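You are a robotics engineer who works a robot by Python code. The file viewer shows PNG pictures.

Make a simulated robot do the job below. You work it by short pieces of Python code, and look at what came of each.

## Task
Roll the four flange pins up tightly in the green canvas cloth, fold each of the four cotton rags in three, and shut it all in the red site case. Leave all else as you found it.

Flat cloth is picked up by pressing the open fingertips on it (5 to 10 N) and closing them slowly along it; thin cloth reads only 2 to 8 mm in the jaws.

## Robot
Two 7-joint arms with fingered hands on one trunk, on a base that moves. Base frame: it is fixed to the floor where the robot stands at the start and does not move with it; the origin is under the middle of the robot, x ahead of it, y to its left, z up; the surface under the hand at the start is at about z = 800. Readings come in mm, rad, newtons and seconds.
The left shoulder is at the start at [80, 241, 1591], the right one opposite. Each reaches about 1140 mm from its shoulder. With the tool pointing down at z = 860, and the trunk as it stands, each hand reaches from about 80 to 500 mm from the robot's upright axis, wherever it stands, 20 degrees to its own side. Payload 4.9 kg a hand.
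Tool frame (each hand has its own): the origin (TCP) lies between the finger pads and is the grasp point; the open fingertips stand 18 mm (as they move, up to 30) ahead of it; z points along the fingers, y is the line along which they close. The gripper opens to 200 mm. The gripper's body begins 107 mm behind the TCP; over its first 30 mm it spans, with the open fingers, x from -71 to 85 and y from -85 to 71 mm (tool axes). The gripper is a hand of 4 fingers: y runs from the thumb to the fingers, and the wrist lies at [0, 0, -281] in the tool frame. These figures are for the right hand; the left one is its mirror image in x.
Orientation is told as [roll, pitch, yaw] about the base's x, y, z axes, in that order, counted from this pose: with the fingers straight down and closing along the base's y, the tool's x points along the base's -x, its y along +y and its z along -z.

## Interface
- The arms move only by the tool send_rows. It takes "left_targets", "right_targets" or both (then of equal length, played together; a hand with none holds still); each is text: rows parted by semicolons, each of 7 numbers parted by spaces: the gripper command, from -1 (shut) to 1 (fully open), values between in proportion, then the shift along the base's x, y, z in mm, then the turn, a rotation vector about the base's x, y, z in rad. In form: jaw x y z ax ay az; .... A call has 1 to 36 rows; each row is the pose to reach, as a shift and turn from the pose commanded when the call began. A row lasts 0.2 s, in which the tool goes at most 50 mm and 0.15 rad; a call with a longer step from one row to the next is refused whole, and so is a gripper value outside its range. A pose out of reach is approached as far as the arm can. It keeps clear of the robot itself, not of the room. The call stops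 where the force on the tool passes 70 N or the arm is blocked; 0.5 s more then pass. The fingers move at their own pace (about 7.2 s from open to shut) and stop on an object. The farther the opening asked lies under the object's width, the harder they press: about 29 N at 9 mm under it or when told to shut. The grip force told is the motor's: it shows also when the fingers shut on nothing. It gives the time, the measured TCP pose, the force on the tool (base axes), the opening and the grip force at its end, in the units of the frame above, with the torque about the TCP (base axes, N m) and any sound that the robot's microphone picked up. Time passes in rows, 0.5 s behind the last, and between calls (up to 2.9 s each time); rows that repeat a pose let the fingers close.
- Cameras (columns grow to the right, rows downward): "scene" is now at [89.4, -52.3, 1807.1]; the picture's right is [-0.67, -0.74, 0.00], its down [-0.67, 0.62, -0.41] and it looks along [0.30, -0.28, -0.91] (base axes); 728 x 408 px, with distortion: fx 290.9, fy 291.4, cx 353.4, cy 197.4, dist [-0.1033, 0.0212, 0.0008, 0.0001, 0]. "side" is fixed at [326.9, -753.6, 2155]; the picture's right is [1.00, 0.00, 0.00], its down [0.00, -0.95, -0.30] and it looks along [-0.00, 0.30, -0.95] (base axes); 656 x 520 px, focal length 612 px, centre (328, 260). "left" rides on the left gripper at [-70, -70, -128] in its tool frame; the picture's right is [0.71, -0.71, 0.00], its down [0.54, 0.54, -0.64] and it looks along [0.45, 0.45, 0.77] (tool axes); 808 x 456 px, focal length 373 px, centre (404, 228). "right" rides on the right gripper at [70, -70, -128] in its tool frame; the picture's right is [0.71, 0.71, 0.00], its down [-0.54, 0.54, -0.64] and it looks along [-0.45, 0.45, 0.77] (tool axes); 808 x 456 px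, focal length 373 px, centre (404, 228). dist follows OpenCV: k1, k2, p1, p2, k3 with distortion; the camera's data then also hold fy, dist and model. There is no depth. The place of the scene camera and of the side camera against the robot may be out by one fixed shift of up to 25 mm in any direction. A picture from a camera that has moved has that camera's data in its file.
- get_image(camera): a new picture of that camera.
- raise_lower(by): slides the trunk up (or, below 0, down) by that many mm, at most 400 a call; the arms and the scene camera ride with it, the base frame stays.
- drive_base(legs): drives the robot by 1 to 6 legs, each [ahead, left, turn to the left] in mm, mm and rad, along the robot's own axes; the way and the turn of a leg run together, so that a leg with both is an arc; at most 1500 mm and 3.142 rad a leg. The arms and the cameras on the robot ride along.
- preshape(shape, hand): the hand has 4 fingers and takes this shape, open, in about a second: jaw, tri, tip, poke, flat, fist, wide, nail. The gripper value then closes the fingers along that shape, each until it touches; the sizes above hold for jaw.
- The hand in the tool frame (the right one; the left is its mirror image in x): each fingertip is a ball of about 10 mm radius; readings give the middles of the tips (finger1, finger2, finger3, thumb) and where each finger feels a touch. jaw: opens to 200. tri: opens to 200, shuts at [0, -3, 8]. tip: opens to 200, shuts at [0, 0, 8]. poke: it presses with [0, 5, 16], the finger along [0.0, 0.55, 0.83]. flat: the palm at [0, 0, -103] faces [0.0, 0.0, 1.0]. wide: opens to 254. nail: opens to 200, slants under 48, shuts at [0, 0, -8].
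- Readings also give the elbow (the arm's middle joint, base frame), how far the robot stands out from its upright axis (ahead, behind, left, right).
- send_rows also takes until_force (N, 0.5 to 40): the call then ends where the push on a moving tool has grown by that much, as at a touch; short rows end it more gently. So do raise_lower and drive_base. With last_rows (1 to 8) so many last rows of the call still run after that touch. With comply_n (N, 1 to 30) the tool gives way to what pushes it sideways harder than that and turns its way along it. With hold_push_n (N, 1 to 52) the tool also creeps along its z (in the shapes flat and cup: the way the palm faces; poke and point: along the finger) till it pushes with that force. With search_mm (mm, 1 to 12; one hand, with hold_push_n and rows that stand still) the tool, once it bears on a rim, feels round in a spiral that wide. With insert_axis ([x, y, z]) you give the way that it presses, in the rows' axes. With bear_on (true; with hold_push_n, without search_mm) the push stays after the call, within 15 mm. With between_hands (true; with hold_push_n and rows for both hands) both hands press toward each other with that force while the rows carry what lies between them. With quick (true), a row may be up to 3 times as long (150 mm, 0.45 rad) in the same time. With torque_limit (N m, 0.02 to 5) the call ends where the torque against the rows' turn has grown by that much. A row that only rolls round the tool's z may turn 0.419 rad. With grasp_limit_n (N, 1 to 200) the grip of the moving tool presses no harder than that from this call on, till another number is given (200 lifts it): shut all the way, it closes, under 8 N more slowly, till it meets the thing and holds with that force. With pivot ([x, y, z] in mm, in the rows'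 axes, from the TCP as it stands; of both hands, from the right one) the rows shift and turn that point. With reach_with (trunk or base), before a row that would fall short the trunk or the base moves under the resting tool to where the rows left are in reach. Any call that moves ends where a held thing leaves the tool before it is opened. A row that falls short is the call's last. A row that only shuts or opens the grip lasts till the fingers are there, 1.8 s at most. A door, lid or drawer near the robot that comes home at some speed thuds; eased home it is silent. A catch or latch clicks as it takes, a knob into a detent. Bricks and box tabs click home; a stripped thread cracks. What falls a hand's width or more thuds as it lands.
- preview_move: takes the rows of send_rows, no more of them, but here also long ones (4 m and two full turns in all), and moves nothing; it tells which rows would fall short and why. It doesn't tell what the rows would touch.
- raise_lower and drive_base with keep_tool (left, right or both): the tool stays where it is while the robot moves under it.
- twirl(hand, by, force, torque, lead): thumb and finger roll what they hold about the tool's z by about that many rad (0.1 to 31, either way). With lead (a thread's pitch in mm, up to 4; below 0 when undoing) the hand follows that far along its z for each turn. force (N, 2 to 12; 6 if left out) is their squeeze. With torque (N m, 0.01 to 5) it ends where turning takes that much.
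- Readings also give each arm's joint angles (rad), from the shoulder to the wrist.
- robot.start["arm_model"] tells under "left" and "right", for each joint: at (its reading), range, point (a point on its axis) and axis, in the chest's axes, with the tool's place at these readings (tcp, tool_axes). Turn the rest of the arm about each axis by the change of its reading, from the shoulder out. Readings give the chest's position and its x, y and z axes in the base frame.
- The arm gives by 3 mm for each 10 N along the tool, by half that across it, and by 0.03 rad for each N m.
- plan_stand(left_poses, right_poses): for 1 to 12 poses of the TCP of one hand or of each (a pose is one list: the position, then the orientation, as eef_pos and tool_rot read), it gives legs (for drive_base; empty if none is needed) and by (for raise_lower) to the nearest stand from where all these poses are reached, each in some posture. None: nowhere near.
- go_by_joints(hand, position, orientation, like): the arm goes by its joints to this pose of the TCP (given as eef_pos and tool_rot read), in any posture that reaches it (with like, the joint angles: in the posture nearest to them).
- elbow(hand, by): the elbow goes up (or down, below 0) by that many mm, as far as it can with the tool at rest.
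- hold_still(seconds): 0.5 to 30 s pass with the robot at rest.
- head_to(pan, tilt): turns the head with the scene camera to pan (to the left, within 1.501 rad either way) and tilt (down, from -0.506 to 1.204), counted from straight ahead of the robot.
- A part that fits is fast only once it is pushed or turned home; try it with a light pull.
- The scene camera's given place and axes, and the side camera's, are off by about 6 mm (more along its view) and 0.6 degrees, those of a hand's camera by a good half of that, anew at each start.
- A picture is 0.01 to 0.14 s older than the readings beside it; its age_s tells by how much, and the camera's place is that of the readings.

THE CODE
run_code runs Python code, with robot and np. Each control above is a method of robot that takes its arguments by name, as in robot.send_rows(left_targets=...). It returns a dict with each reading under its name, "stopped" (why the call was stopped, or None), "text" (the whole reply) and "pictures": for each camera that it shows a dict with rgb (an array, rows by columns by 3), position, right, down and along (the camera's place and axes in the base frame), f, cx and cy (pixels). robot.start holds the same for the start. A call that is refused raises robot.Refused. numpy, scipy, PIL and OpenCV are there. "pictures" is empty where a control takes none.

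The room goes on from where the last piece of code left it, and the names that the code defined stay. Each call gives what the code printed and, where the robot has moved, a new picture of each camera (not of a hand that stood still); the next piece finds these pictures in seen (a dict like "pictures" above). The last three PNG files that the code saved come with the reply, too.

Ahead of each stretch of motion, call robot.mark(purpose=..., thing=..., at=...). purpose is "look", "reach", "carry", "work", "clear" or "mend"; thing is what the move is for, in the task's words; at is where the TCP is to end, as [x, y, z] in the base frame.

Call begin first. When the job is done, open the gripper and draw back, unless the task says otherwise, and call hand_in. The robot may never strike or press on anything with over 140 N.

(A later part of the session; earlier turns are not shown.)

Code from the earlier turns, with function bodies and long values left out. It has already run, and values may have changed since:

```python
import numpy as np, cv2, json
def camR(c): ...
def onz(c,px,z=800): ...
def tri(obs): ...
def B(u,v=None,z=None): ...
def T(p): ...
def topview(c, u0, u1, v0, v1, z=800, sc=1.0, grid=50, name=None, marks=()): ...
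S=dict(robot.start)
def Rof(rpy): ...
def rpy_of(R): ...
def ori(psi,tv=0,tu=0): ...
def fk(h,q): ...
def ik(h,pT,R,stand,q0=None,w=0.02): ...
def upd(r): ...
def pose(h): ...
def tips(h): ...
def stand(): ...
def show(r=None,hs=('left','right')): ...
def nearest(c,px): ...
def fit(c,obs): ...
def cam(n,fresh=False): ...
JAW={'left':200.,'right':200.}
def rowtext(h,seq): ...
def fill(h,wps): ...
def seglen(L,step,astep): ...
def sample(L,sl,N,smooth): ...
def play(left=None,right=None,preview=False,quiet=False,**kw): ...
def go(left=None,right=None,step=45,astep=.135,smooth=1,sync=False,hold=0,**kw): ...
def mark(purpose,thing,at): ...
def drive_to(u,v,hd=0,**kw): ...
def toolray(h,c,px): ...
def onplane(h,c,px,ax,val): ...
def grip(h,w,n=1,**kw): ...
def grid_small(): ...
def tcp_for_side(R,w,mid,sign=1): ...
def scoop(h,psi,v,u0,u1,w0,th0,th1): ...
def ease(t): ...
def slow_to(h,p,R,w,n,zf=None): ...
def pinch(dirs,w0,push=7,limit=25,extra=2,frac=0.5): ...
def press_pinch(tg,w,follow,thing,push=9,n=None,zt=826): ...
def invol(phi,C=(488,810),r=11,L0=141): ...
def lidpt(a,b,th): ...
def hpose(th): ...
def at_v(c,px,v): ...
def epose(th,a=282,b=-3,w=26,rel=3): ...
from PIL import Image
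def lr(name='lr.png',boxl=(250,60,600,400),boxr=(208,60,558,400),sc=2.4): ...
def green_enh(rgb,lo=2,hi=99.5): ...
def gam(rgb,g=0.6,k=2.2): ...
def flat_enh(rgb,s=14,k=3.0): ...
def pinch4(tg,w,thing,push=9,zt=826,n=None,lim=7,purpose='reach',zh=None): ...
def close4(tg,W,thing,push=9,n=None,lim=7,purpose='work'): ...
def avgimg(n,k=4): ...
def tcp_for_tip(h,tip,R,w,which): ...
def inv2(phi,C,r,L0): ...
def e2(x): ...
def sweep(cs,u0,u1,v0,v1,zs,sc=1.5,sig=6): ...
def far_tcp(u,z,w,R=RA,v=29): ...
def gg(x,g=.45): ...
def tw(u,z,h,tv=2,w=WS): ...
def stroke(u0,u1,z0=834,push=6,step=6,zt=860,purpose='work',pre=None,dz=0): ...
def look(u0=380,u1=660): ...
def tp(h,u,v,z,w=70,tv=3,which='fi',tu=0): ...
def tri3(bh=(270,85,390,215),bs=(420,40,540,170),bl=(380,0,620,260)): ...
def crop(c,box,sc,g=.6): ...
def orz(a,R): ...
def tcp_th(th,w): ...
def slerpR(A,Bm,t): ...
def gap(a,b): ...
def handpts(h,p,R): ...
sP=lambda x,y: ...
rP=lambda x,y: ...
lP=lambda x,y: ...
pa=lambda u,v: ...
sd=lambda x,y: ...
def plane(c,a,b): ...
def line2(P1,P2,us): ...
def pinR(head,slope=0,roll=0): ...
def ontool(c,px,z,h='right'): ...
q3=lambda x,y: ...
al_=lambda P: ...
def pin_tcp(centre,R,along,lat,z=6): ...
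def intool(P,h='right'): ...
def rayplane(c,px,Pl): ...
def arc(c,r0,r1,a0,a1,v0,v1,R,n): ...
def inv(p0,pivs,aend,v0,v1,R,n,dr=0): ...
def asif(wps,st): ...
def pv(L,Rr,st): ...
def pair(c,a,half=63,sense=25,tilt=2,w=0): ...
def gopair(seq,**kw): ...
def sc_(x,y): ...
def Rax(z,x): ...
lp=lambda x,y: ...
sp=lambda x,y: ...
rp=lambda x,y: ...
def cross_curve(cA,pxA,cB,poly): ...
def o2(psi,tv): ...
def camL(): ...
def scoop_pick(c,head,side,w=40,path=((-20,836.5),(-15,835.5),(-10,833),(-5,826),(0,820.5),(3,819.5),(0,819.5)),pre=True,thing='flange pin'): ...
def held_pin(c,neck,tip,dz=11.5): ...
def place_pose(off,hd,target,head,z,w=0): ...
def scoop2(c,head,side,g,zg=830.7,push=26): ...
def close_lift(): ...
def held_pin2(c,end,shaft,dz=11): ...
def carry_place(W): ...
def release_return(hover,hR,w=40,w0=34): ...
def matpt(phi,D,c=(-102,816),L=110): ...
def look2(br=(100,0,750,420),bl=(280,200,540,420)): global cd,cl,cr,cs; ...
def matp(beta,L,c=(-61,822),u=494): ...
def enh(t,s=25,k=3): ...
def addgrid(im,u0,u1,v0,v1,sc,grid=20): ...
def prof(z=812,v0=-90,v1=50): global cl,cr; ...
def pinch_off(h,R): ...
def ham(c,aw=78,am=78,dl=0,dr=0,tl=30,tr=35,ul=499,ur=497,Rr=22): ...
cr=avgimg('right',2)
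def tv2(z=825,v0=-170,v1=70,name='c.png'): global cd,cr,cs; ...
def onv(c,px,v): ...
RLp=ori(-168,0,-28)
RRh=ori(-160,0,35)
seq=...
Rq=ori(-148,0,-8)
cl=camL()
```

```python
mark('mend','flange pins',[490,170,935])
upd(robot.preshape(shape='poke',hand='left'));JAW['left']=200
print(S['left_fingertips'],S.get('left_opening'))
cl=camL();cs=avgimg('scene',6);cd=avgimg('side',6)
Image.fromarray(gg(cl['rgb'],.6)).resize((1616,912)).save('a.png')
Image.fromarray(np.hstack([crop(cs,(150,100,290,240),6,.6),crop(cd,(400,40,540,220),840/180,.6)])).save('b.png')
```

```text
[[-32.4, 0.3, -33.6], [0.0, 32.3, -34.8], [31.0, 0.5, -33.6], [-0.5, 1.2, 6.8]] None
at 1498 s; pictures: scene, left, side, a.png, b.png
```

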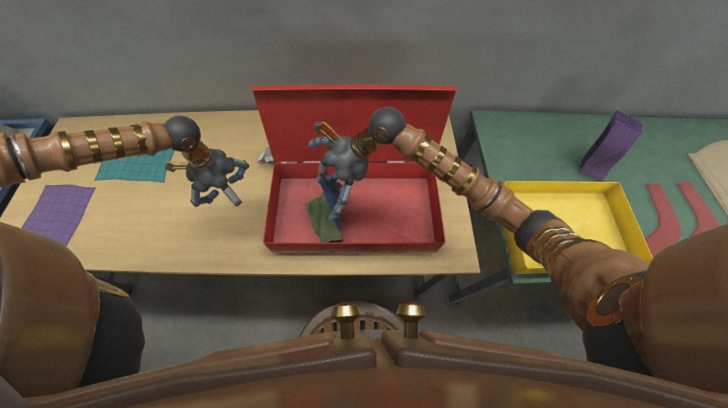

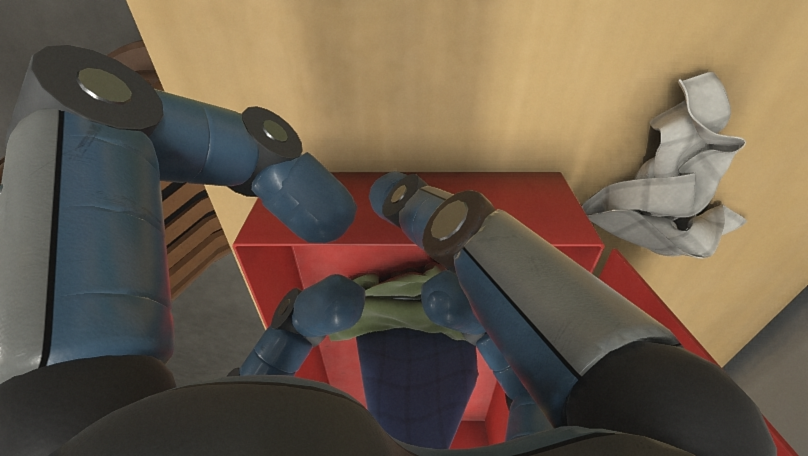

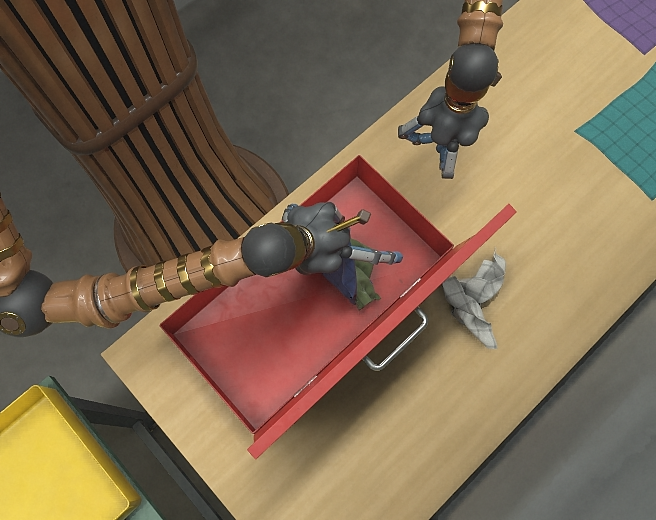

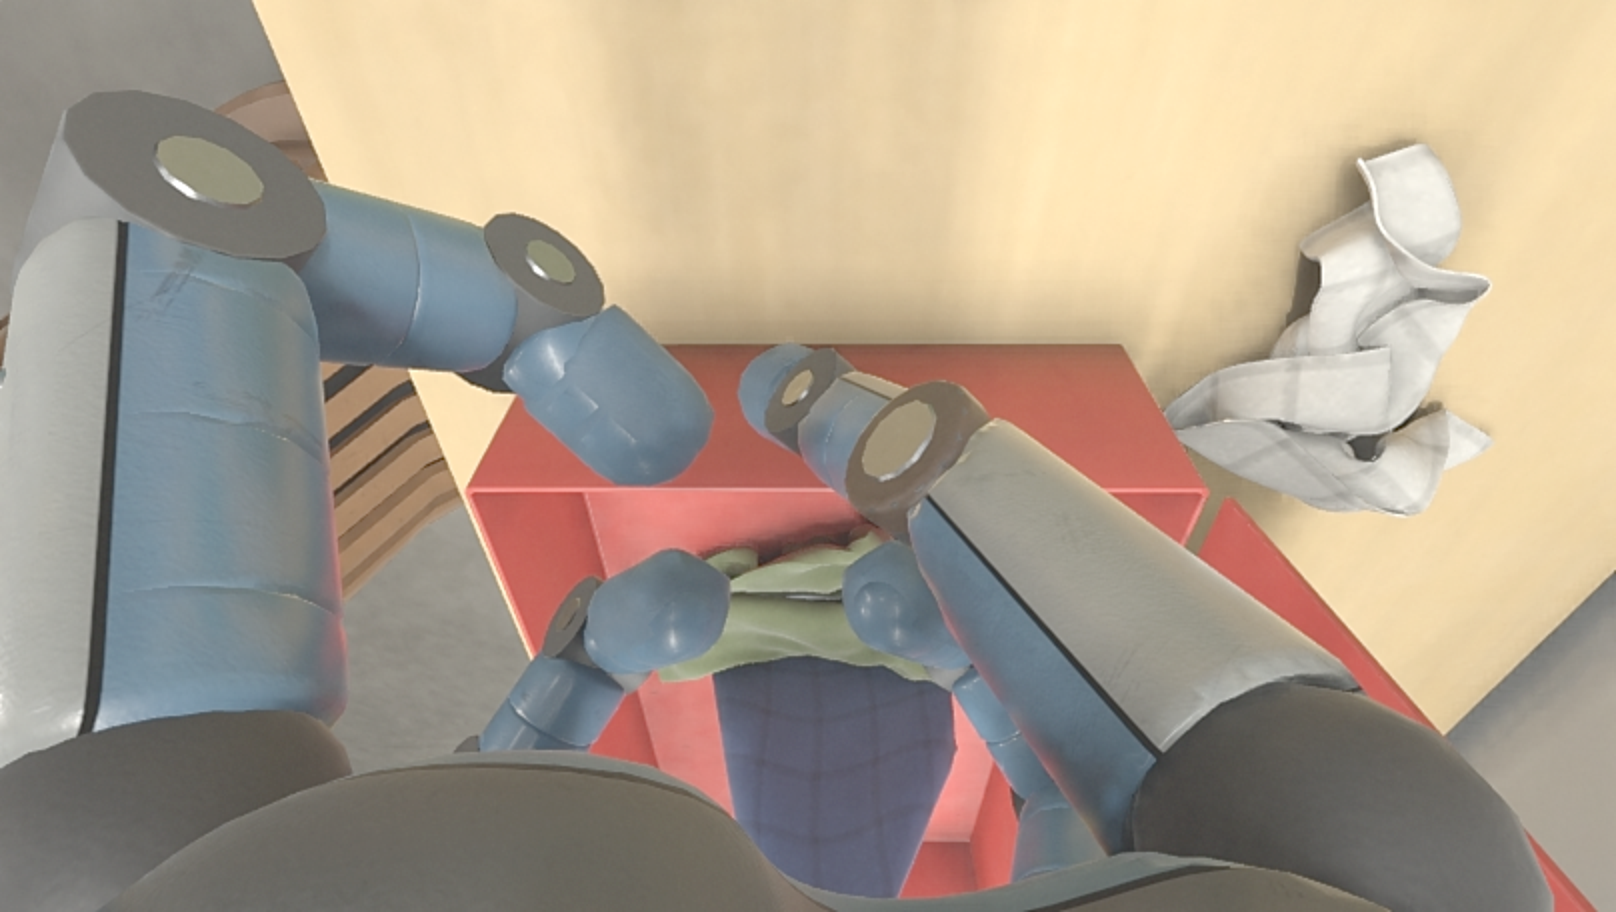

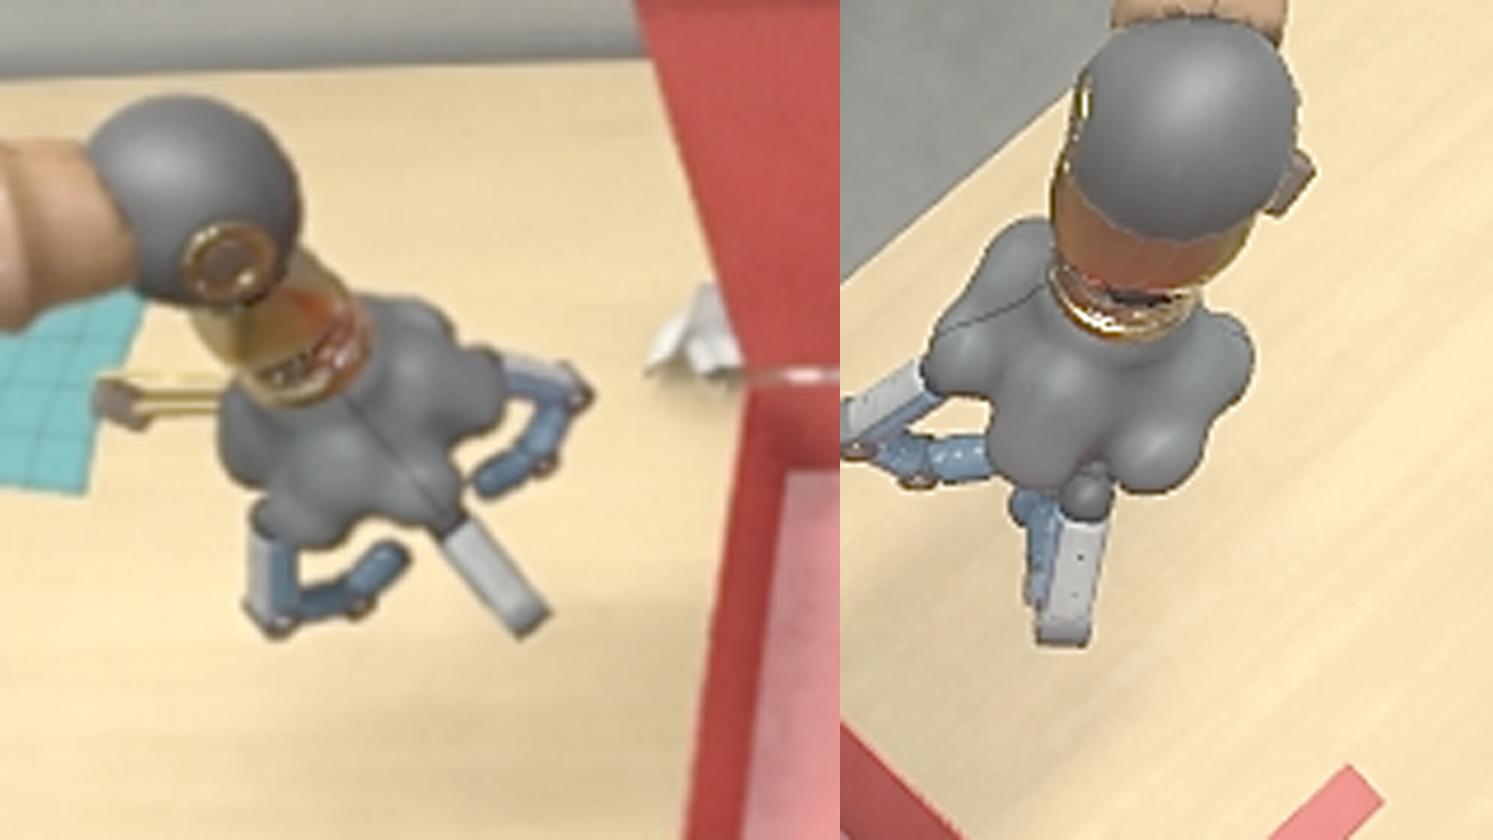

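```python
import inspect
for n in ['left','right','scene','side']:
    c=cam(n,True)
    Image.fromarray(c['rgb']).save(n+'.png')
print(pose('left'),pose('right'))
```

```text
(array([ 569.5, -124.9, 1000.1]), array([[-0., -1., -0.],
       [-1.,  0., -0.],
       [ 0.,  0., -1.]])) (array([ 356.5, -341.2, 1056.6]), array([[ 0.8, -0.3,  0.4],
       [-0.5, -0.8,  0.4],
       [ 0.2, -0.5, -0.8]]))
at 1498 s; pictures: right.png, scene.png, side.png
```

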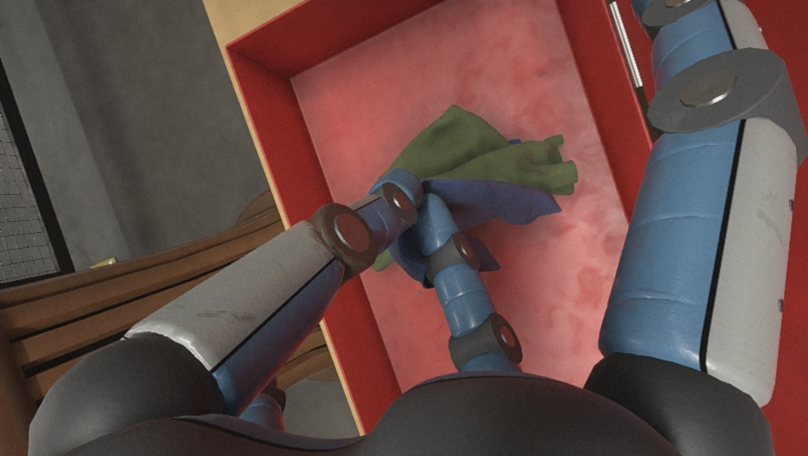

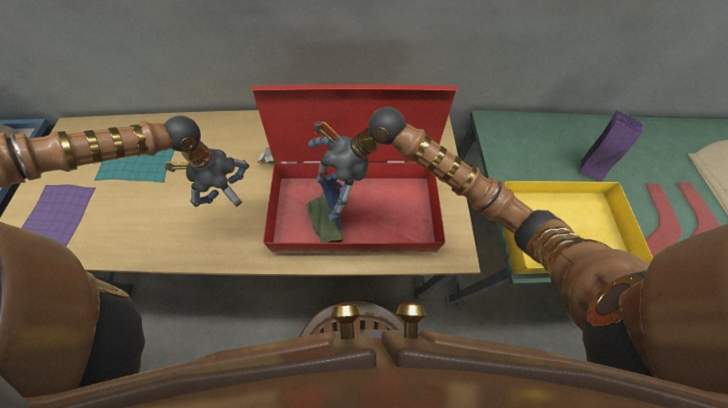

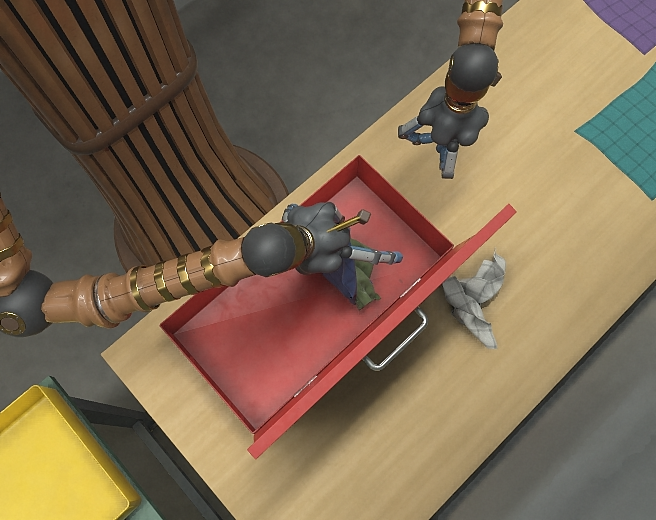

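```python
cl=avgimg('left',6)
Image.fromarray(gg(cl['rgb'],.7)).save('a.png')
cr=avgimg('right',6)
Image.fromarray(crop(cr,(350,80,610,300),5)).save('b.png')
```

```text
at 1498 s; pictures: a.png, b.png
```

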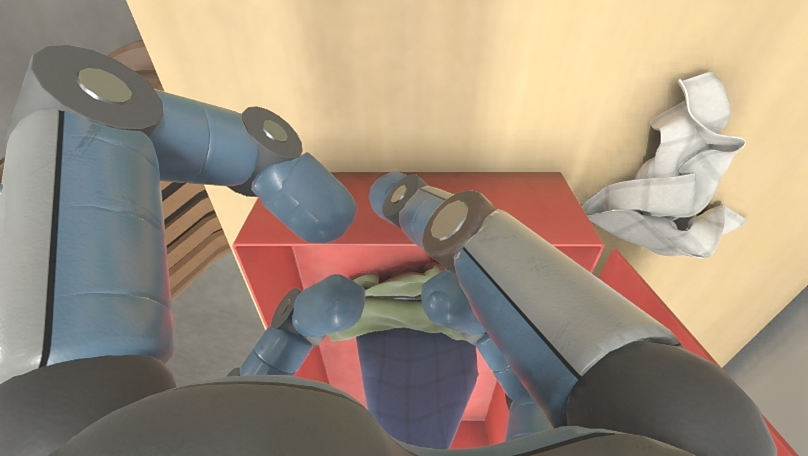

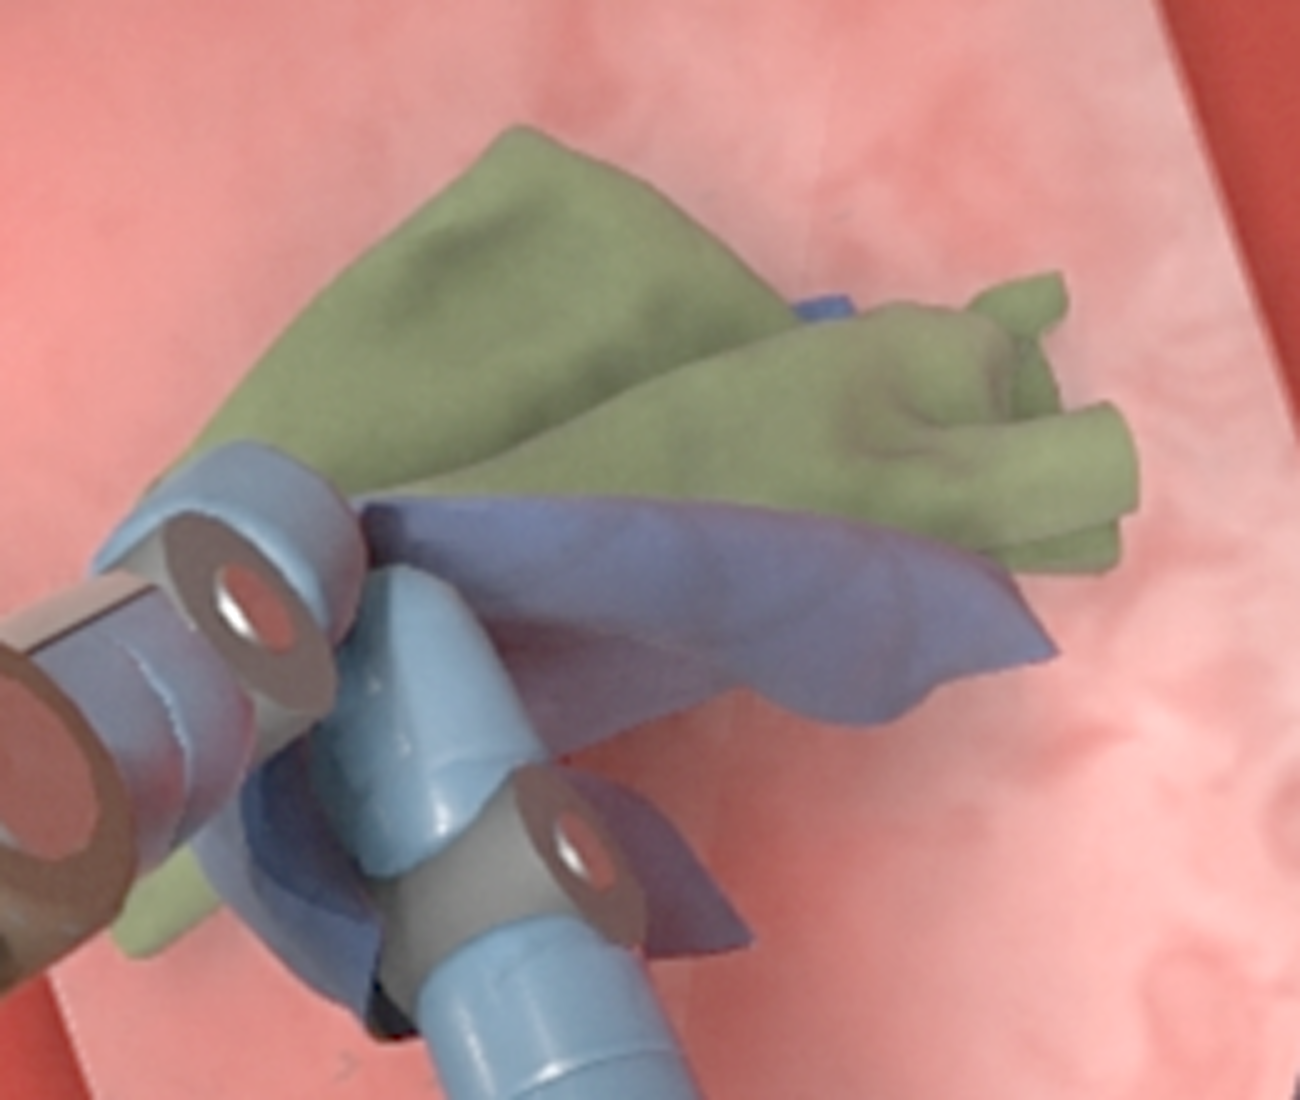

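```python
mark('reach','canvas roll',(497,120,875))
Rk=ori(-190,0,-15)
go(left=[((495,200,985),ori(-200,0,-10),200),((497,135,925),Rk,200),((497,120,875),Rk,200)],step=35)
cl=camL()
Image.fromarray(cv2.resize(gg(cl['rgb'],.7),None,fx=2,fy=2,interpolation=cv2.INTER_CUBIC)).save('a.png')
print(T(cl['position']),tips('left'))
```

```text
> left joints allow a turn about the tool's z of: [2.443, -5.236]
left T [496.7 119.9 874.7] psi,tv,tu [170.2   0.3 -14.7] F [-1.7  0.2 -0.4] w 0.0 g 0.0 q [1.05, 1.08, -2.14, 1.76, 1.1, -0.98, -0.84]
t 1500.4 stand [ -37.7  -73.2   -0.2 1560. ]
[439.4 229.4 978.7] [[462.6 135.8 911.3]
 [490.9  97.5 921. ]
 [530.1 123.6 914.2]
 [496.8 117.7 866.9]]
at 1500 s; pictures: scene, left, side, a.png
```

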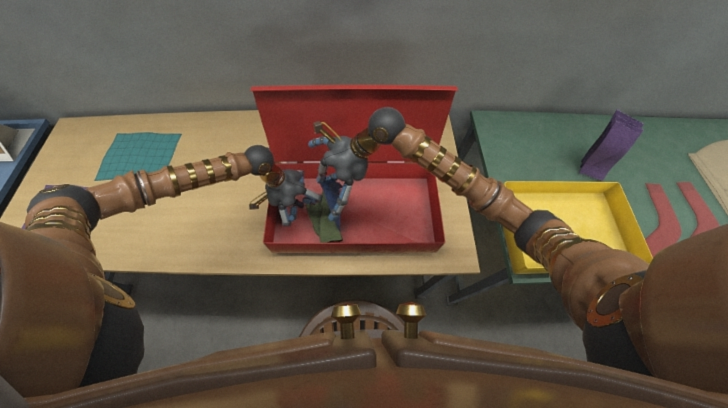

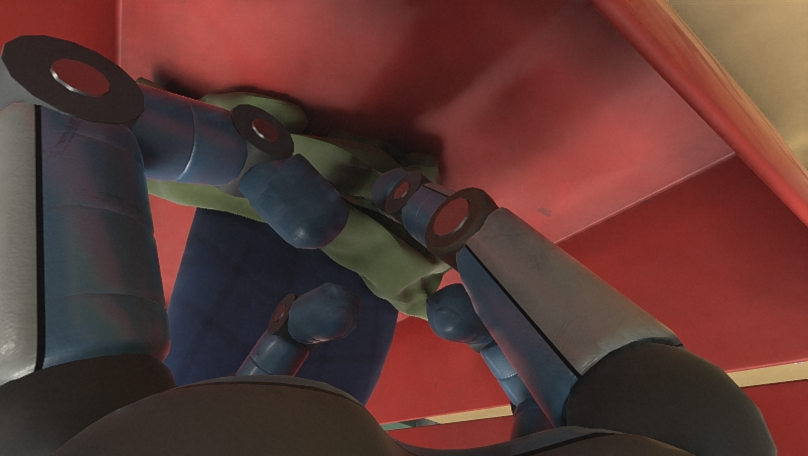

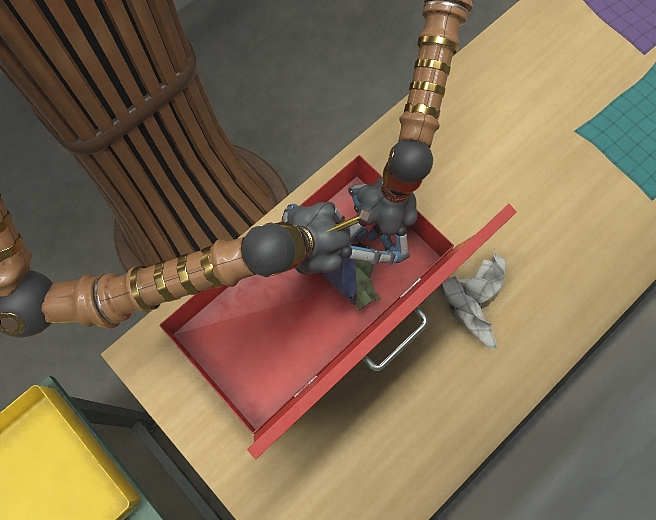

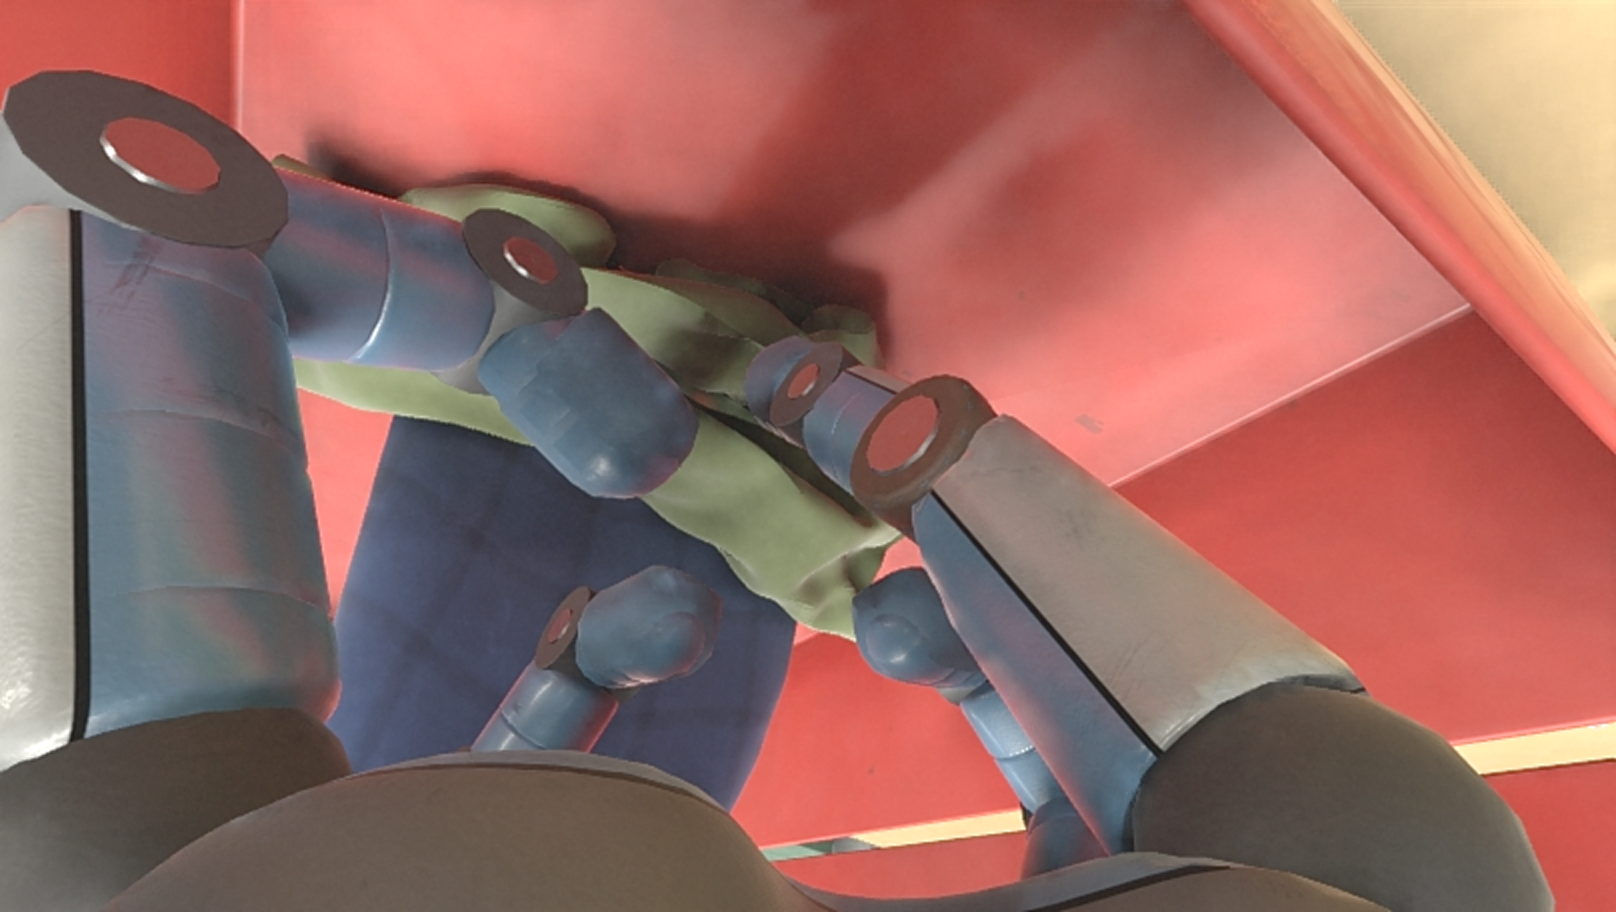

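```python
cl=avgimg('left',14);cl['cx']-=11
x=cl['rgb'][130:300,300:480].astype(np.float32)
x=np.clip((x-5)/110,0,1)**.6*255
Image.fromarray(cv2.resize(x.astype(np.uint8),None,fx=7,fy=7,interpolation=cv2.INTER_CUBIC)).save('a.png')
```

```text
at 1500 s; pictures: a.png
```

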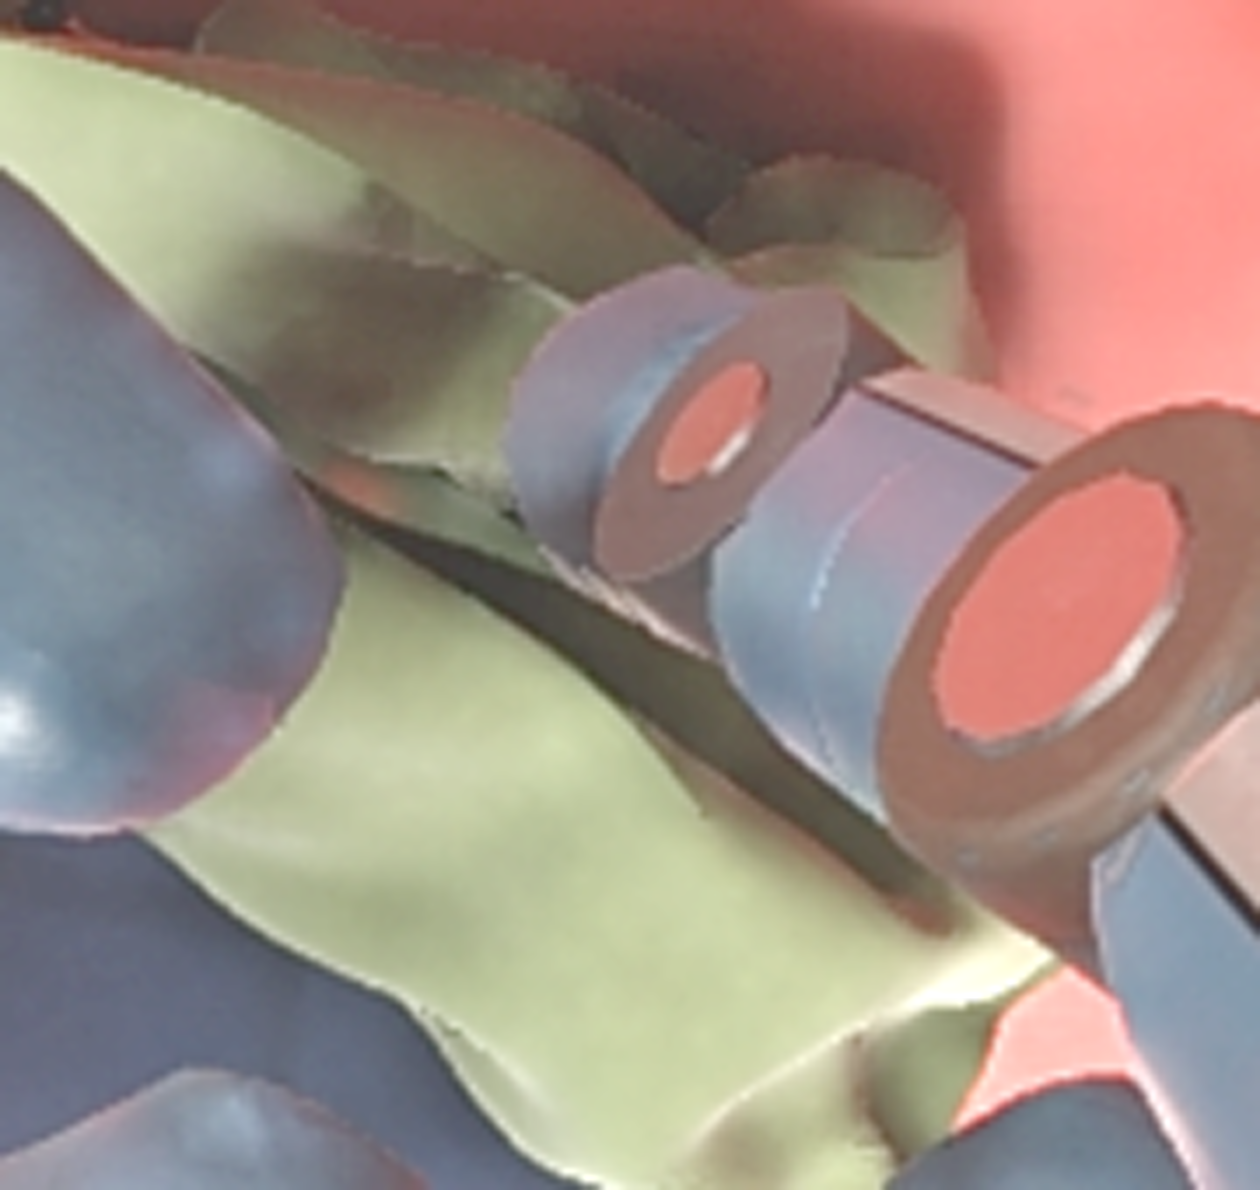

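```python
for px in [(352,198),(365,203),(378,210)]:
    print([T(onz(cl,px,z)).round(1) for z in (815,820,825)])
def handcam(h,p,R,like):
    c=dict(like);p0,R0_=pose(h)
    for k in ('right','down','along'): c[k]=R@R0_.T@np.array(like[k])
    c['position']=B(p)+R@R0_.T@(np.array(like['position'])-p0);return c
c0=handcam('left',(480.8,329.6,1000),ori(-225),cl)
for px in [(375,297),(395,297),(415,297)]:
    print([T(onz(c0,px,z)).round(1) for z in (815,820,825)])
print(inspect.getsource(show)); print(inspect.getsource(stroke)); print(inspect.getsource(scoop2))
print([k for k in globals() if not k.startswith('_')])
```

```text
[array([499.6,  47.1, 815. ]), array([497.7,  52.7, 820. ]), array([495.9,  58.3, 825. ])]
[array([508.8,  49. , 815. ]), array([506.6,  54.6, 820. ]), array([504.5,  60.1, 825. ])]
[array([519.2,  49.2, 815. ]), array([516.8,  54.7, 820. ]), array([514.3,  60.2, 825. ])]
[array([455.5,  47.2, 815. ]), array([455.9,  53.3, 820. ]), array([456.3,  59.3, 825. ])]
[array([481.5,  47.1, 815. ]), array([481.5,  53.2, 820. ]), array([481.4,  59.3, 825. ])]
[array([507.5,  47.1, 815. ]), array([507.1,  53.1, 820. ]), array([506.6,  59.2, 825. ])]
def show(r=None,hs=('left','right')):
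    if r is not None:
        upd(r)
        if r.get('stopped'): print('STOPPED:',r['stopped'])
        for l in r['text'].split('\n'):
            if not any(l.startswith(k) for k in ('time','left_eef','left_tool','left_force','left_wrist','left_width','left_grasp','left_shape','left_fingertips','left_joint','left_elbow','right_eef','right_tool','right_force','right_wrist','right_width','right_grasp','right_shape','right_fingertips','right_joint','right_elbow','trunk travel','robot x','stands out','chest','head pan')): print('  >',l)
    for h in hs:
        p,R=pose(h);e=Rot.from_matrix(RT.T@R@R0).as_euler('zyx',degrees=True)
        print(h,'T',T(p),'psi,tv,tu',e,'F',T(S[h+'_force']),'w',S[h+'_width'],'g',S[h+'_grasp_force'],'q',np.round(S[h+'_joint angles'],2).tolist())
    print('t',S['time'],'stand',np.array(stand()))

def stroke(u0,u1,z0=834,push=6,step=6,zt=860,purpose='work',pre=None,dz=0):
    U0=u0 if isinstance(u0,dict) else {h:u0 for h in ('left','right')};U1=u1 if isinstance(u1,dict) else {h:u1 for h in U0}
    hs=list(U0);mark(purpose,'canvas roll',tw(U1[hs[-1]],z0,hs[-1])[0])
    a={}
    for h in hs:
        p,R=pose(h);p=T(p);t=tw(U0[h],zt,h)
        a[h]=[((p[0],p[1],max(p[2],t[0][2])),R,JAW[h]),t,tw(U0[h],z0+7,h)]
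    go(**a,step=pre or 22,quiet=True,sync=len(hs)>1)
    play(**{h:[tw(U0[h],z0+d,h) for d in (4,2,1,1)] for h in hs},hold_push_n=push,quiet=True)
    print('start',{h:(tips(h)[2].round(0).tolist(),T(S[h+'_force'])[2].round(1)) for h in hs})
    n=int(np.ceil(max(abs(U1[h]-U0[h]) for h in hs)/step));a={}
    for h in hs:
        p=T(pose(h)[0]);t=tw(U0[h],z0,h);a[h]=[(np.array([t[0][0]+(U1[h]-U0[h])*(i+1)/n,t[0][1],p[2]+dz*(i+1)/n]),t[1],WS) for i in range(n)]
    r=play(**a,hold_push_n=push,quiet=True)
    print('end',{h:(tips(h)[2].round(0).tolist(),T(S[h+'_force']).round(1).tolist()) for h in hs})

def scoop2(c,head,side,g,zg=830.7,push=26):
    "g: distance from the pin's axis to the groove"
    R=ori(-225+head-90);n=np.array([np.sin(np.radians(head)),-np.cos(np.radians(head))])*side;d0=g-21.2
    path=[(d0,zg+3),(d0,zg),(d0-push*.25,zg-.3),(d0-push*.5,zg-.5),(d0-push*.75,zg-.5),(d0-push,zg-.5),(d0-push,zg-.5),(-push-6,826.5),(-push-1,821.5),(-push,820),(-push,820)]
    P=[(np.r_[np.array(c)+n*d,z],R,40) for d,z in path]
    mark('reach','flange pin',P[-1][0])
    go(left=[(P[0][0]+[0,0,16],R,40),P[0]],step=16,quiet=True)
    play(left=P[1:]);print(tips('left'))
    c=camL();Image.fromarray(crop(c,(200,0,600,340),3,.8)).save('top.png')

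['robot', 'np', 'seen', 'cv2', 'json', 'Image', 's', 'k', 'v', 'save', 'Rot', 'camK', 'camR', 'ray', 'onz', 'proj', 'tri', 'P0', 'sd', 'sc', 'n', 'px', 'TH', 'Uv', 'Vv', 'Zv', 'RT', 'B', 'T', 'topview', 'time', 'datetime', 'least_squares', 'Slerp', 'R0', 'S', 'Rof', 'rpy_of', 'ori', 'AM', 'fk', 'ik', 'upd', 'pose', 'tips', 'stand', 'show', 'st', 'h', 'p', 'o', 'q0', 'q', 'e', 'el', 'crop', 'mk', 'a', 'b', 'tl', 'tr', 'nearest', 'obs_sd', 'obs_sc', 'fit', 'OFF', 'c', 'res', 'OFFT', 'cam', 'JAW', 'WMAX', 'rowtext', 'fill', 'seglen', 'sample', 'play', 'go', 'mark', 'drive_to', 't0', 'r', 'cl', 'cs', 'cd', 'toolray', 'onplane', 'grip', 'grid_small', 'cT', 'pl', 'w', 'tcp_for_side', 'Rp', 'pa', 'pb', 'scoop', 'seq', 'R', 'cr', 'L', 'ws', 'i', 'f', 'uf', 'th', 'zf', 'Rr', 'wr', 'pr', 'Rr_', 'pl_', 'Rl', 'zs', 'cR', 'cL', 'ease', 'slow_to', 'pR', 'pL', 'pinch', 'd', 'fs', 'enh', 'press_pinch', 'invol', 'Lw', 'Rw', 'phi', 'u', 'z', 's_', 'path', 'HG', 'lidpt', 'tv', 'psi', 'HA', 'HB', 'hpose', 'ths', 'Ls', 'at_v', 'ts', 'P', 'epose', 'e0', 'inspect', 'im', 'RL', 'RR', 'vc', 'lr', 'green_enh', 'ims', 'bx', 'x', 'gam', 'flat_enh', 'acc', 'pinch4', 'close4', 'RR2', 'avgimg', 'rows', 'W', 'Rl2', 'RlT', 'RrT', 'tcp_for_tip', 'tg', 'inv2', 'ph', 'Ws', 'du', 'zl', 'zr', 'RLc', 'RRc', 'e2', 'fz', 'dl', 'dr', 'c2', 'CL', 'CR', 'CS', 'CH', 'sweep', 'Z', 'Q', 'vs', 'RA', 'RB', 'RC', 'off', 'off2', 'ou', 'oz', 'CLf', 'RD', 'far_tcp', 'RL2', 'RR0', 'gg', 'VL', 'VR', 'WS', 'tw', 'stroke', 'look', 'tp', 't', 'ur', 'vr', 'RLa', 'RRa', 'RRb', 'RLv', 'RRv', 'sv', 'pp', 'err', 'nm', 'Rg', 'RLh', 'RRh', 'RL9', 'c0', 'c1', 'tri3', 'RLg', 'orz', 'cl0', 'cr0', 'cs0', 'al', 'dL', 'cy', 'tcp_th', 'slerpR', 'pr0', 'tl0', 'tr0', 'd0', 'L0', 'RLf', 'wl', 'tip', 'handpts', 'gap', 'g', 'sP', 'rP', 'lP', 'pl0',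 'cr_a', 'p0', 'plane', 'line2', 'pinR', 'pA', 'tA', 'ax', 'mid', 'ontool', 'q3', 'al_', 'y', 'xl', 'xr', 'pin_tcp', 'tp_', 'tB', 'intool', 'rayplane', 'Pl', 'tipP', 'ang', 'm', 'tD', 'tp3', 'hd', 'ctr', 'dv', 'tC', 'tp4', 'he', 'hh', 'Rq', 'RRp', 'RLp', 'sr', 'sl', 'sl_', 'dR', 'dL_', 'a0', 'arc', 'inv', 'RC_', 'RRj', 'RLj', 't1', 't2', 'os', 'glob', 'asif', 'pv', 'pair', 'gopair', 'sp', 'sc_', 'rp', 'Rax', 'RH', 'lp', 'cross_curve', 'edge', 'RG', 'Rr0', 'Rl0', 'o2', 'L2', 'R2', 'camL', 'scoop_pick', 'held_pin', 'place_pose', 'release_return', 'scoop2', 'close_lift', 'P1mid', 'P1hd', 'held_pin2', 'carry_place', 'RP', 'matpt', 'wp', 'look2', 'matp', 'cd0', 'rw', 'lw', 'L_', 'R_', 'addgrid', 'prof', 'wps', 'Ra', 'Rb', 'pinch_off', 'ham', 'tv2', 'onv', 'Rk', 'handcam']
at 1500 s; pictures: none, as the robot has not moved
```

```python
def pk(v,z,t,u=497,psi=-180):
    R=ori(psi,0,-t);off=T(R@np.array([0,1,7.]))
    return (np.array([u,v,z])-off,R,200)
def ragp(rear,v,L=300,end=44):
    return (np.array([493,v,811+np.sqrt((L-(end-rear))**2-(v-rear)**2)]),RRh,0)
mark('reach','flange pin',pk(66,824,20)[0])
go(left=[pk(95,858,18),pk(74,842,20),pk(68,826,20)],right=[((493,15,1053),RRh,0),((493,0,1050),RRh,0),((493,-10,1046),RRh,0)],step=14,sync=True)
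print(tips('left')[3])
mark('work','flange pin',pk(45,821,24)[0])
go(left=[pk(60,822,21),pk(45,821,24)],right=[ragp(-18,-22,292),ragp(-32,-40,290)],step=6,sync=True)
print(tips('left')[3])
def nip():
    global cl,cr
    cl=avgimg('left',8);cl['cx']-=11
    x=np.clip((cl['rgb'][40:380,150:600].astype(np.float32)-5)/150,0,1)**.6*255
    Image.fromarray(cv2.resize(x.astype(np.uint8),None,fx=3.5,fy=3.5,interpolation=cv2.INTER_CUBIC)).save('a.png')
    cr=avgimg('right',4)
    Image.fromarray(crop(cr,(250,20,680,340),3.5)).save('b.png')
nip()
```

```text
> left joints allow a turn about the tool's z of: [2.618, -5.061]
  > right joints allow a turn about the tool's z of: [1.047, -6.283]
left T [497.1  71.2 832.4] psi,tv,tu [179.8  -0.2 -20.2] F [-1.  -0.6  0.8] w 0.0 g 0.1 q [1.03, 0.94, -2.12, 1.64, 1.09, -0.91, -0.77]
right T [ 493.1  -10.3 1046.9] psi,tv,tu [-160.3   -0.2   34.9] F [-0.8  0.  -0.3] w 0.0 g 23.5 q [0.89, 0.65, -1.65, 1.96, 1.0, -1.32, 2.22]
t 1502.3 stand [ -37.7  -73.2   -0.2 1560.3]
[497.3  68.3 824.8]
  > left joints allow a turn about the tool's z of: [2.443, -5.061]
  > right joints allow a turn about the tool's z of: [1.222, -6.283]
left T [497.   49.6 827.6] psi,tv,tu [-179.7   -0.   -23.8] F [-0.8  2.5  0.2] w 0.0 g 0.0 q [1.03, 0.91, -2.1, 1.61, 1.14, -0.87, -0.82]
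right T [ 493.   -40.  1024.7] psi,tv,tu [-159.9    0.1   34.8] F [ 0.6  0.2 -0.2] w 0.0 g 23.9 q [0.98, 0.66, -1.71, 1.94, 1.03, -1.29, 2.13]
t 1504.6 stand [ -37.7  -73.2   -0.2 1560.5]
[497.2  46.6 819.9]
at 1505 s; pictures: scene, right, left, side, a.png, b.png
```

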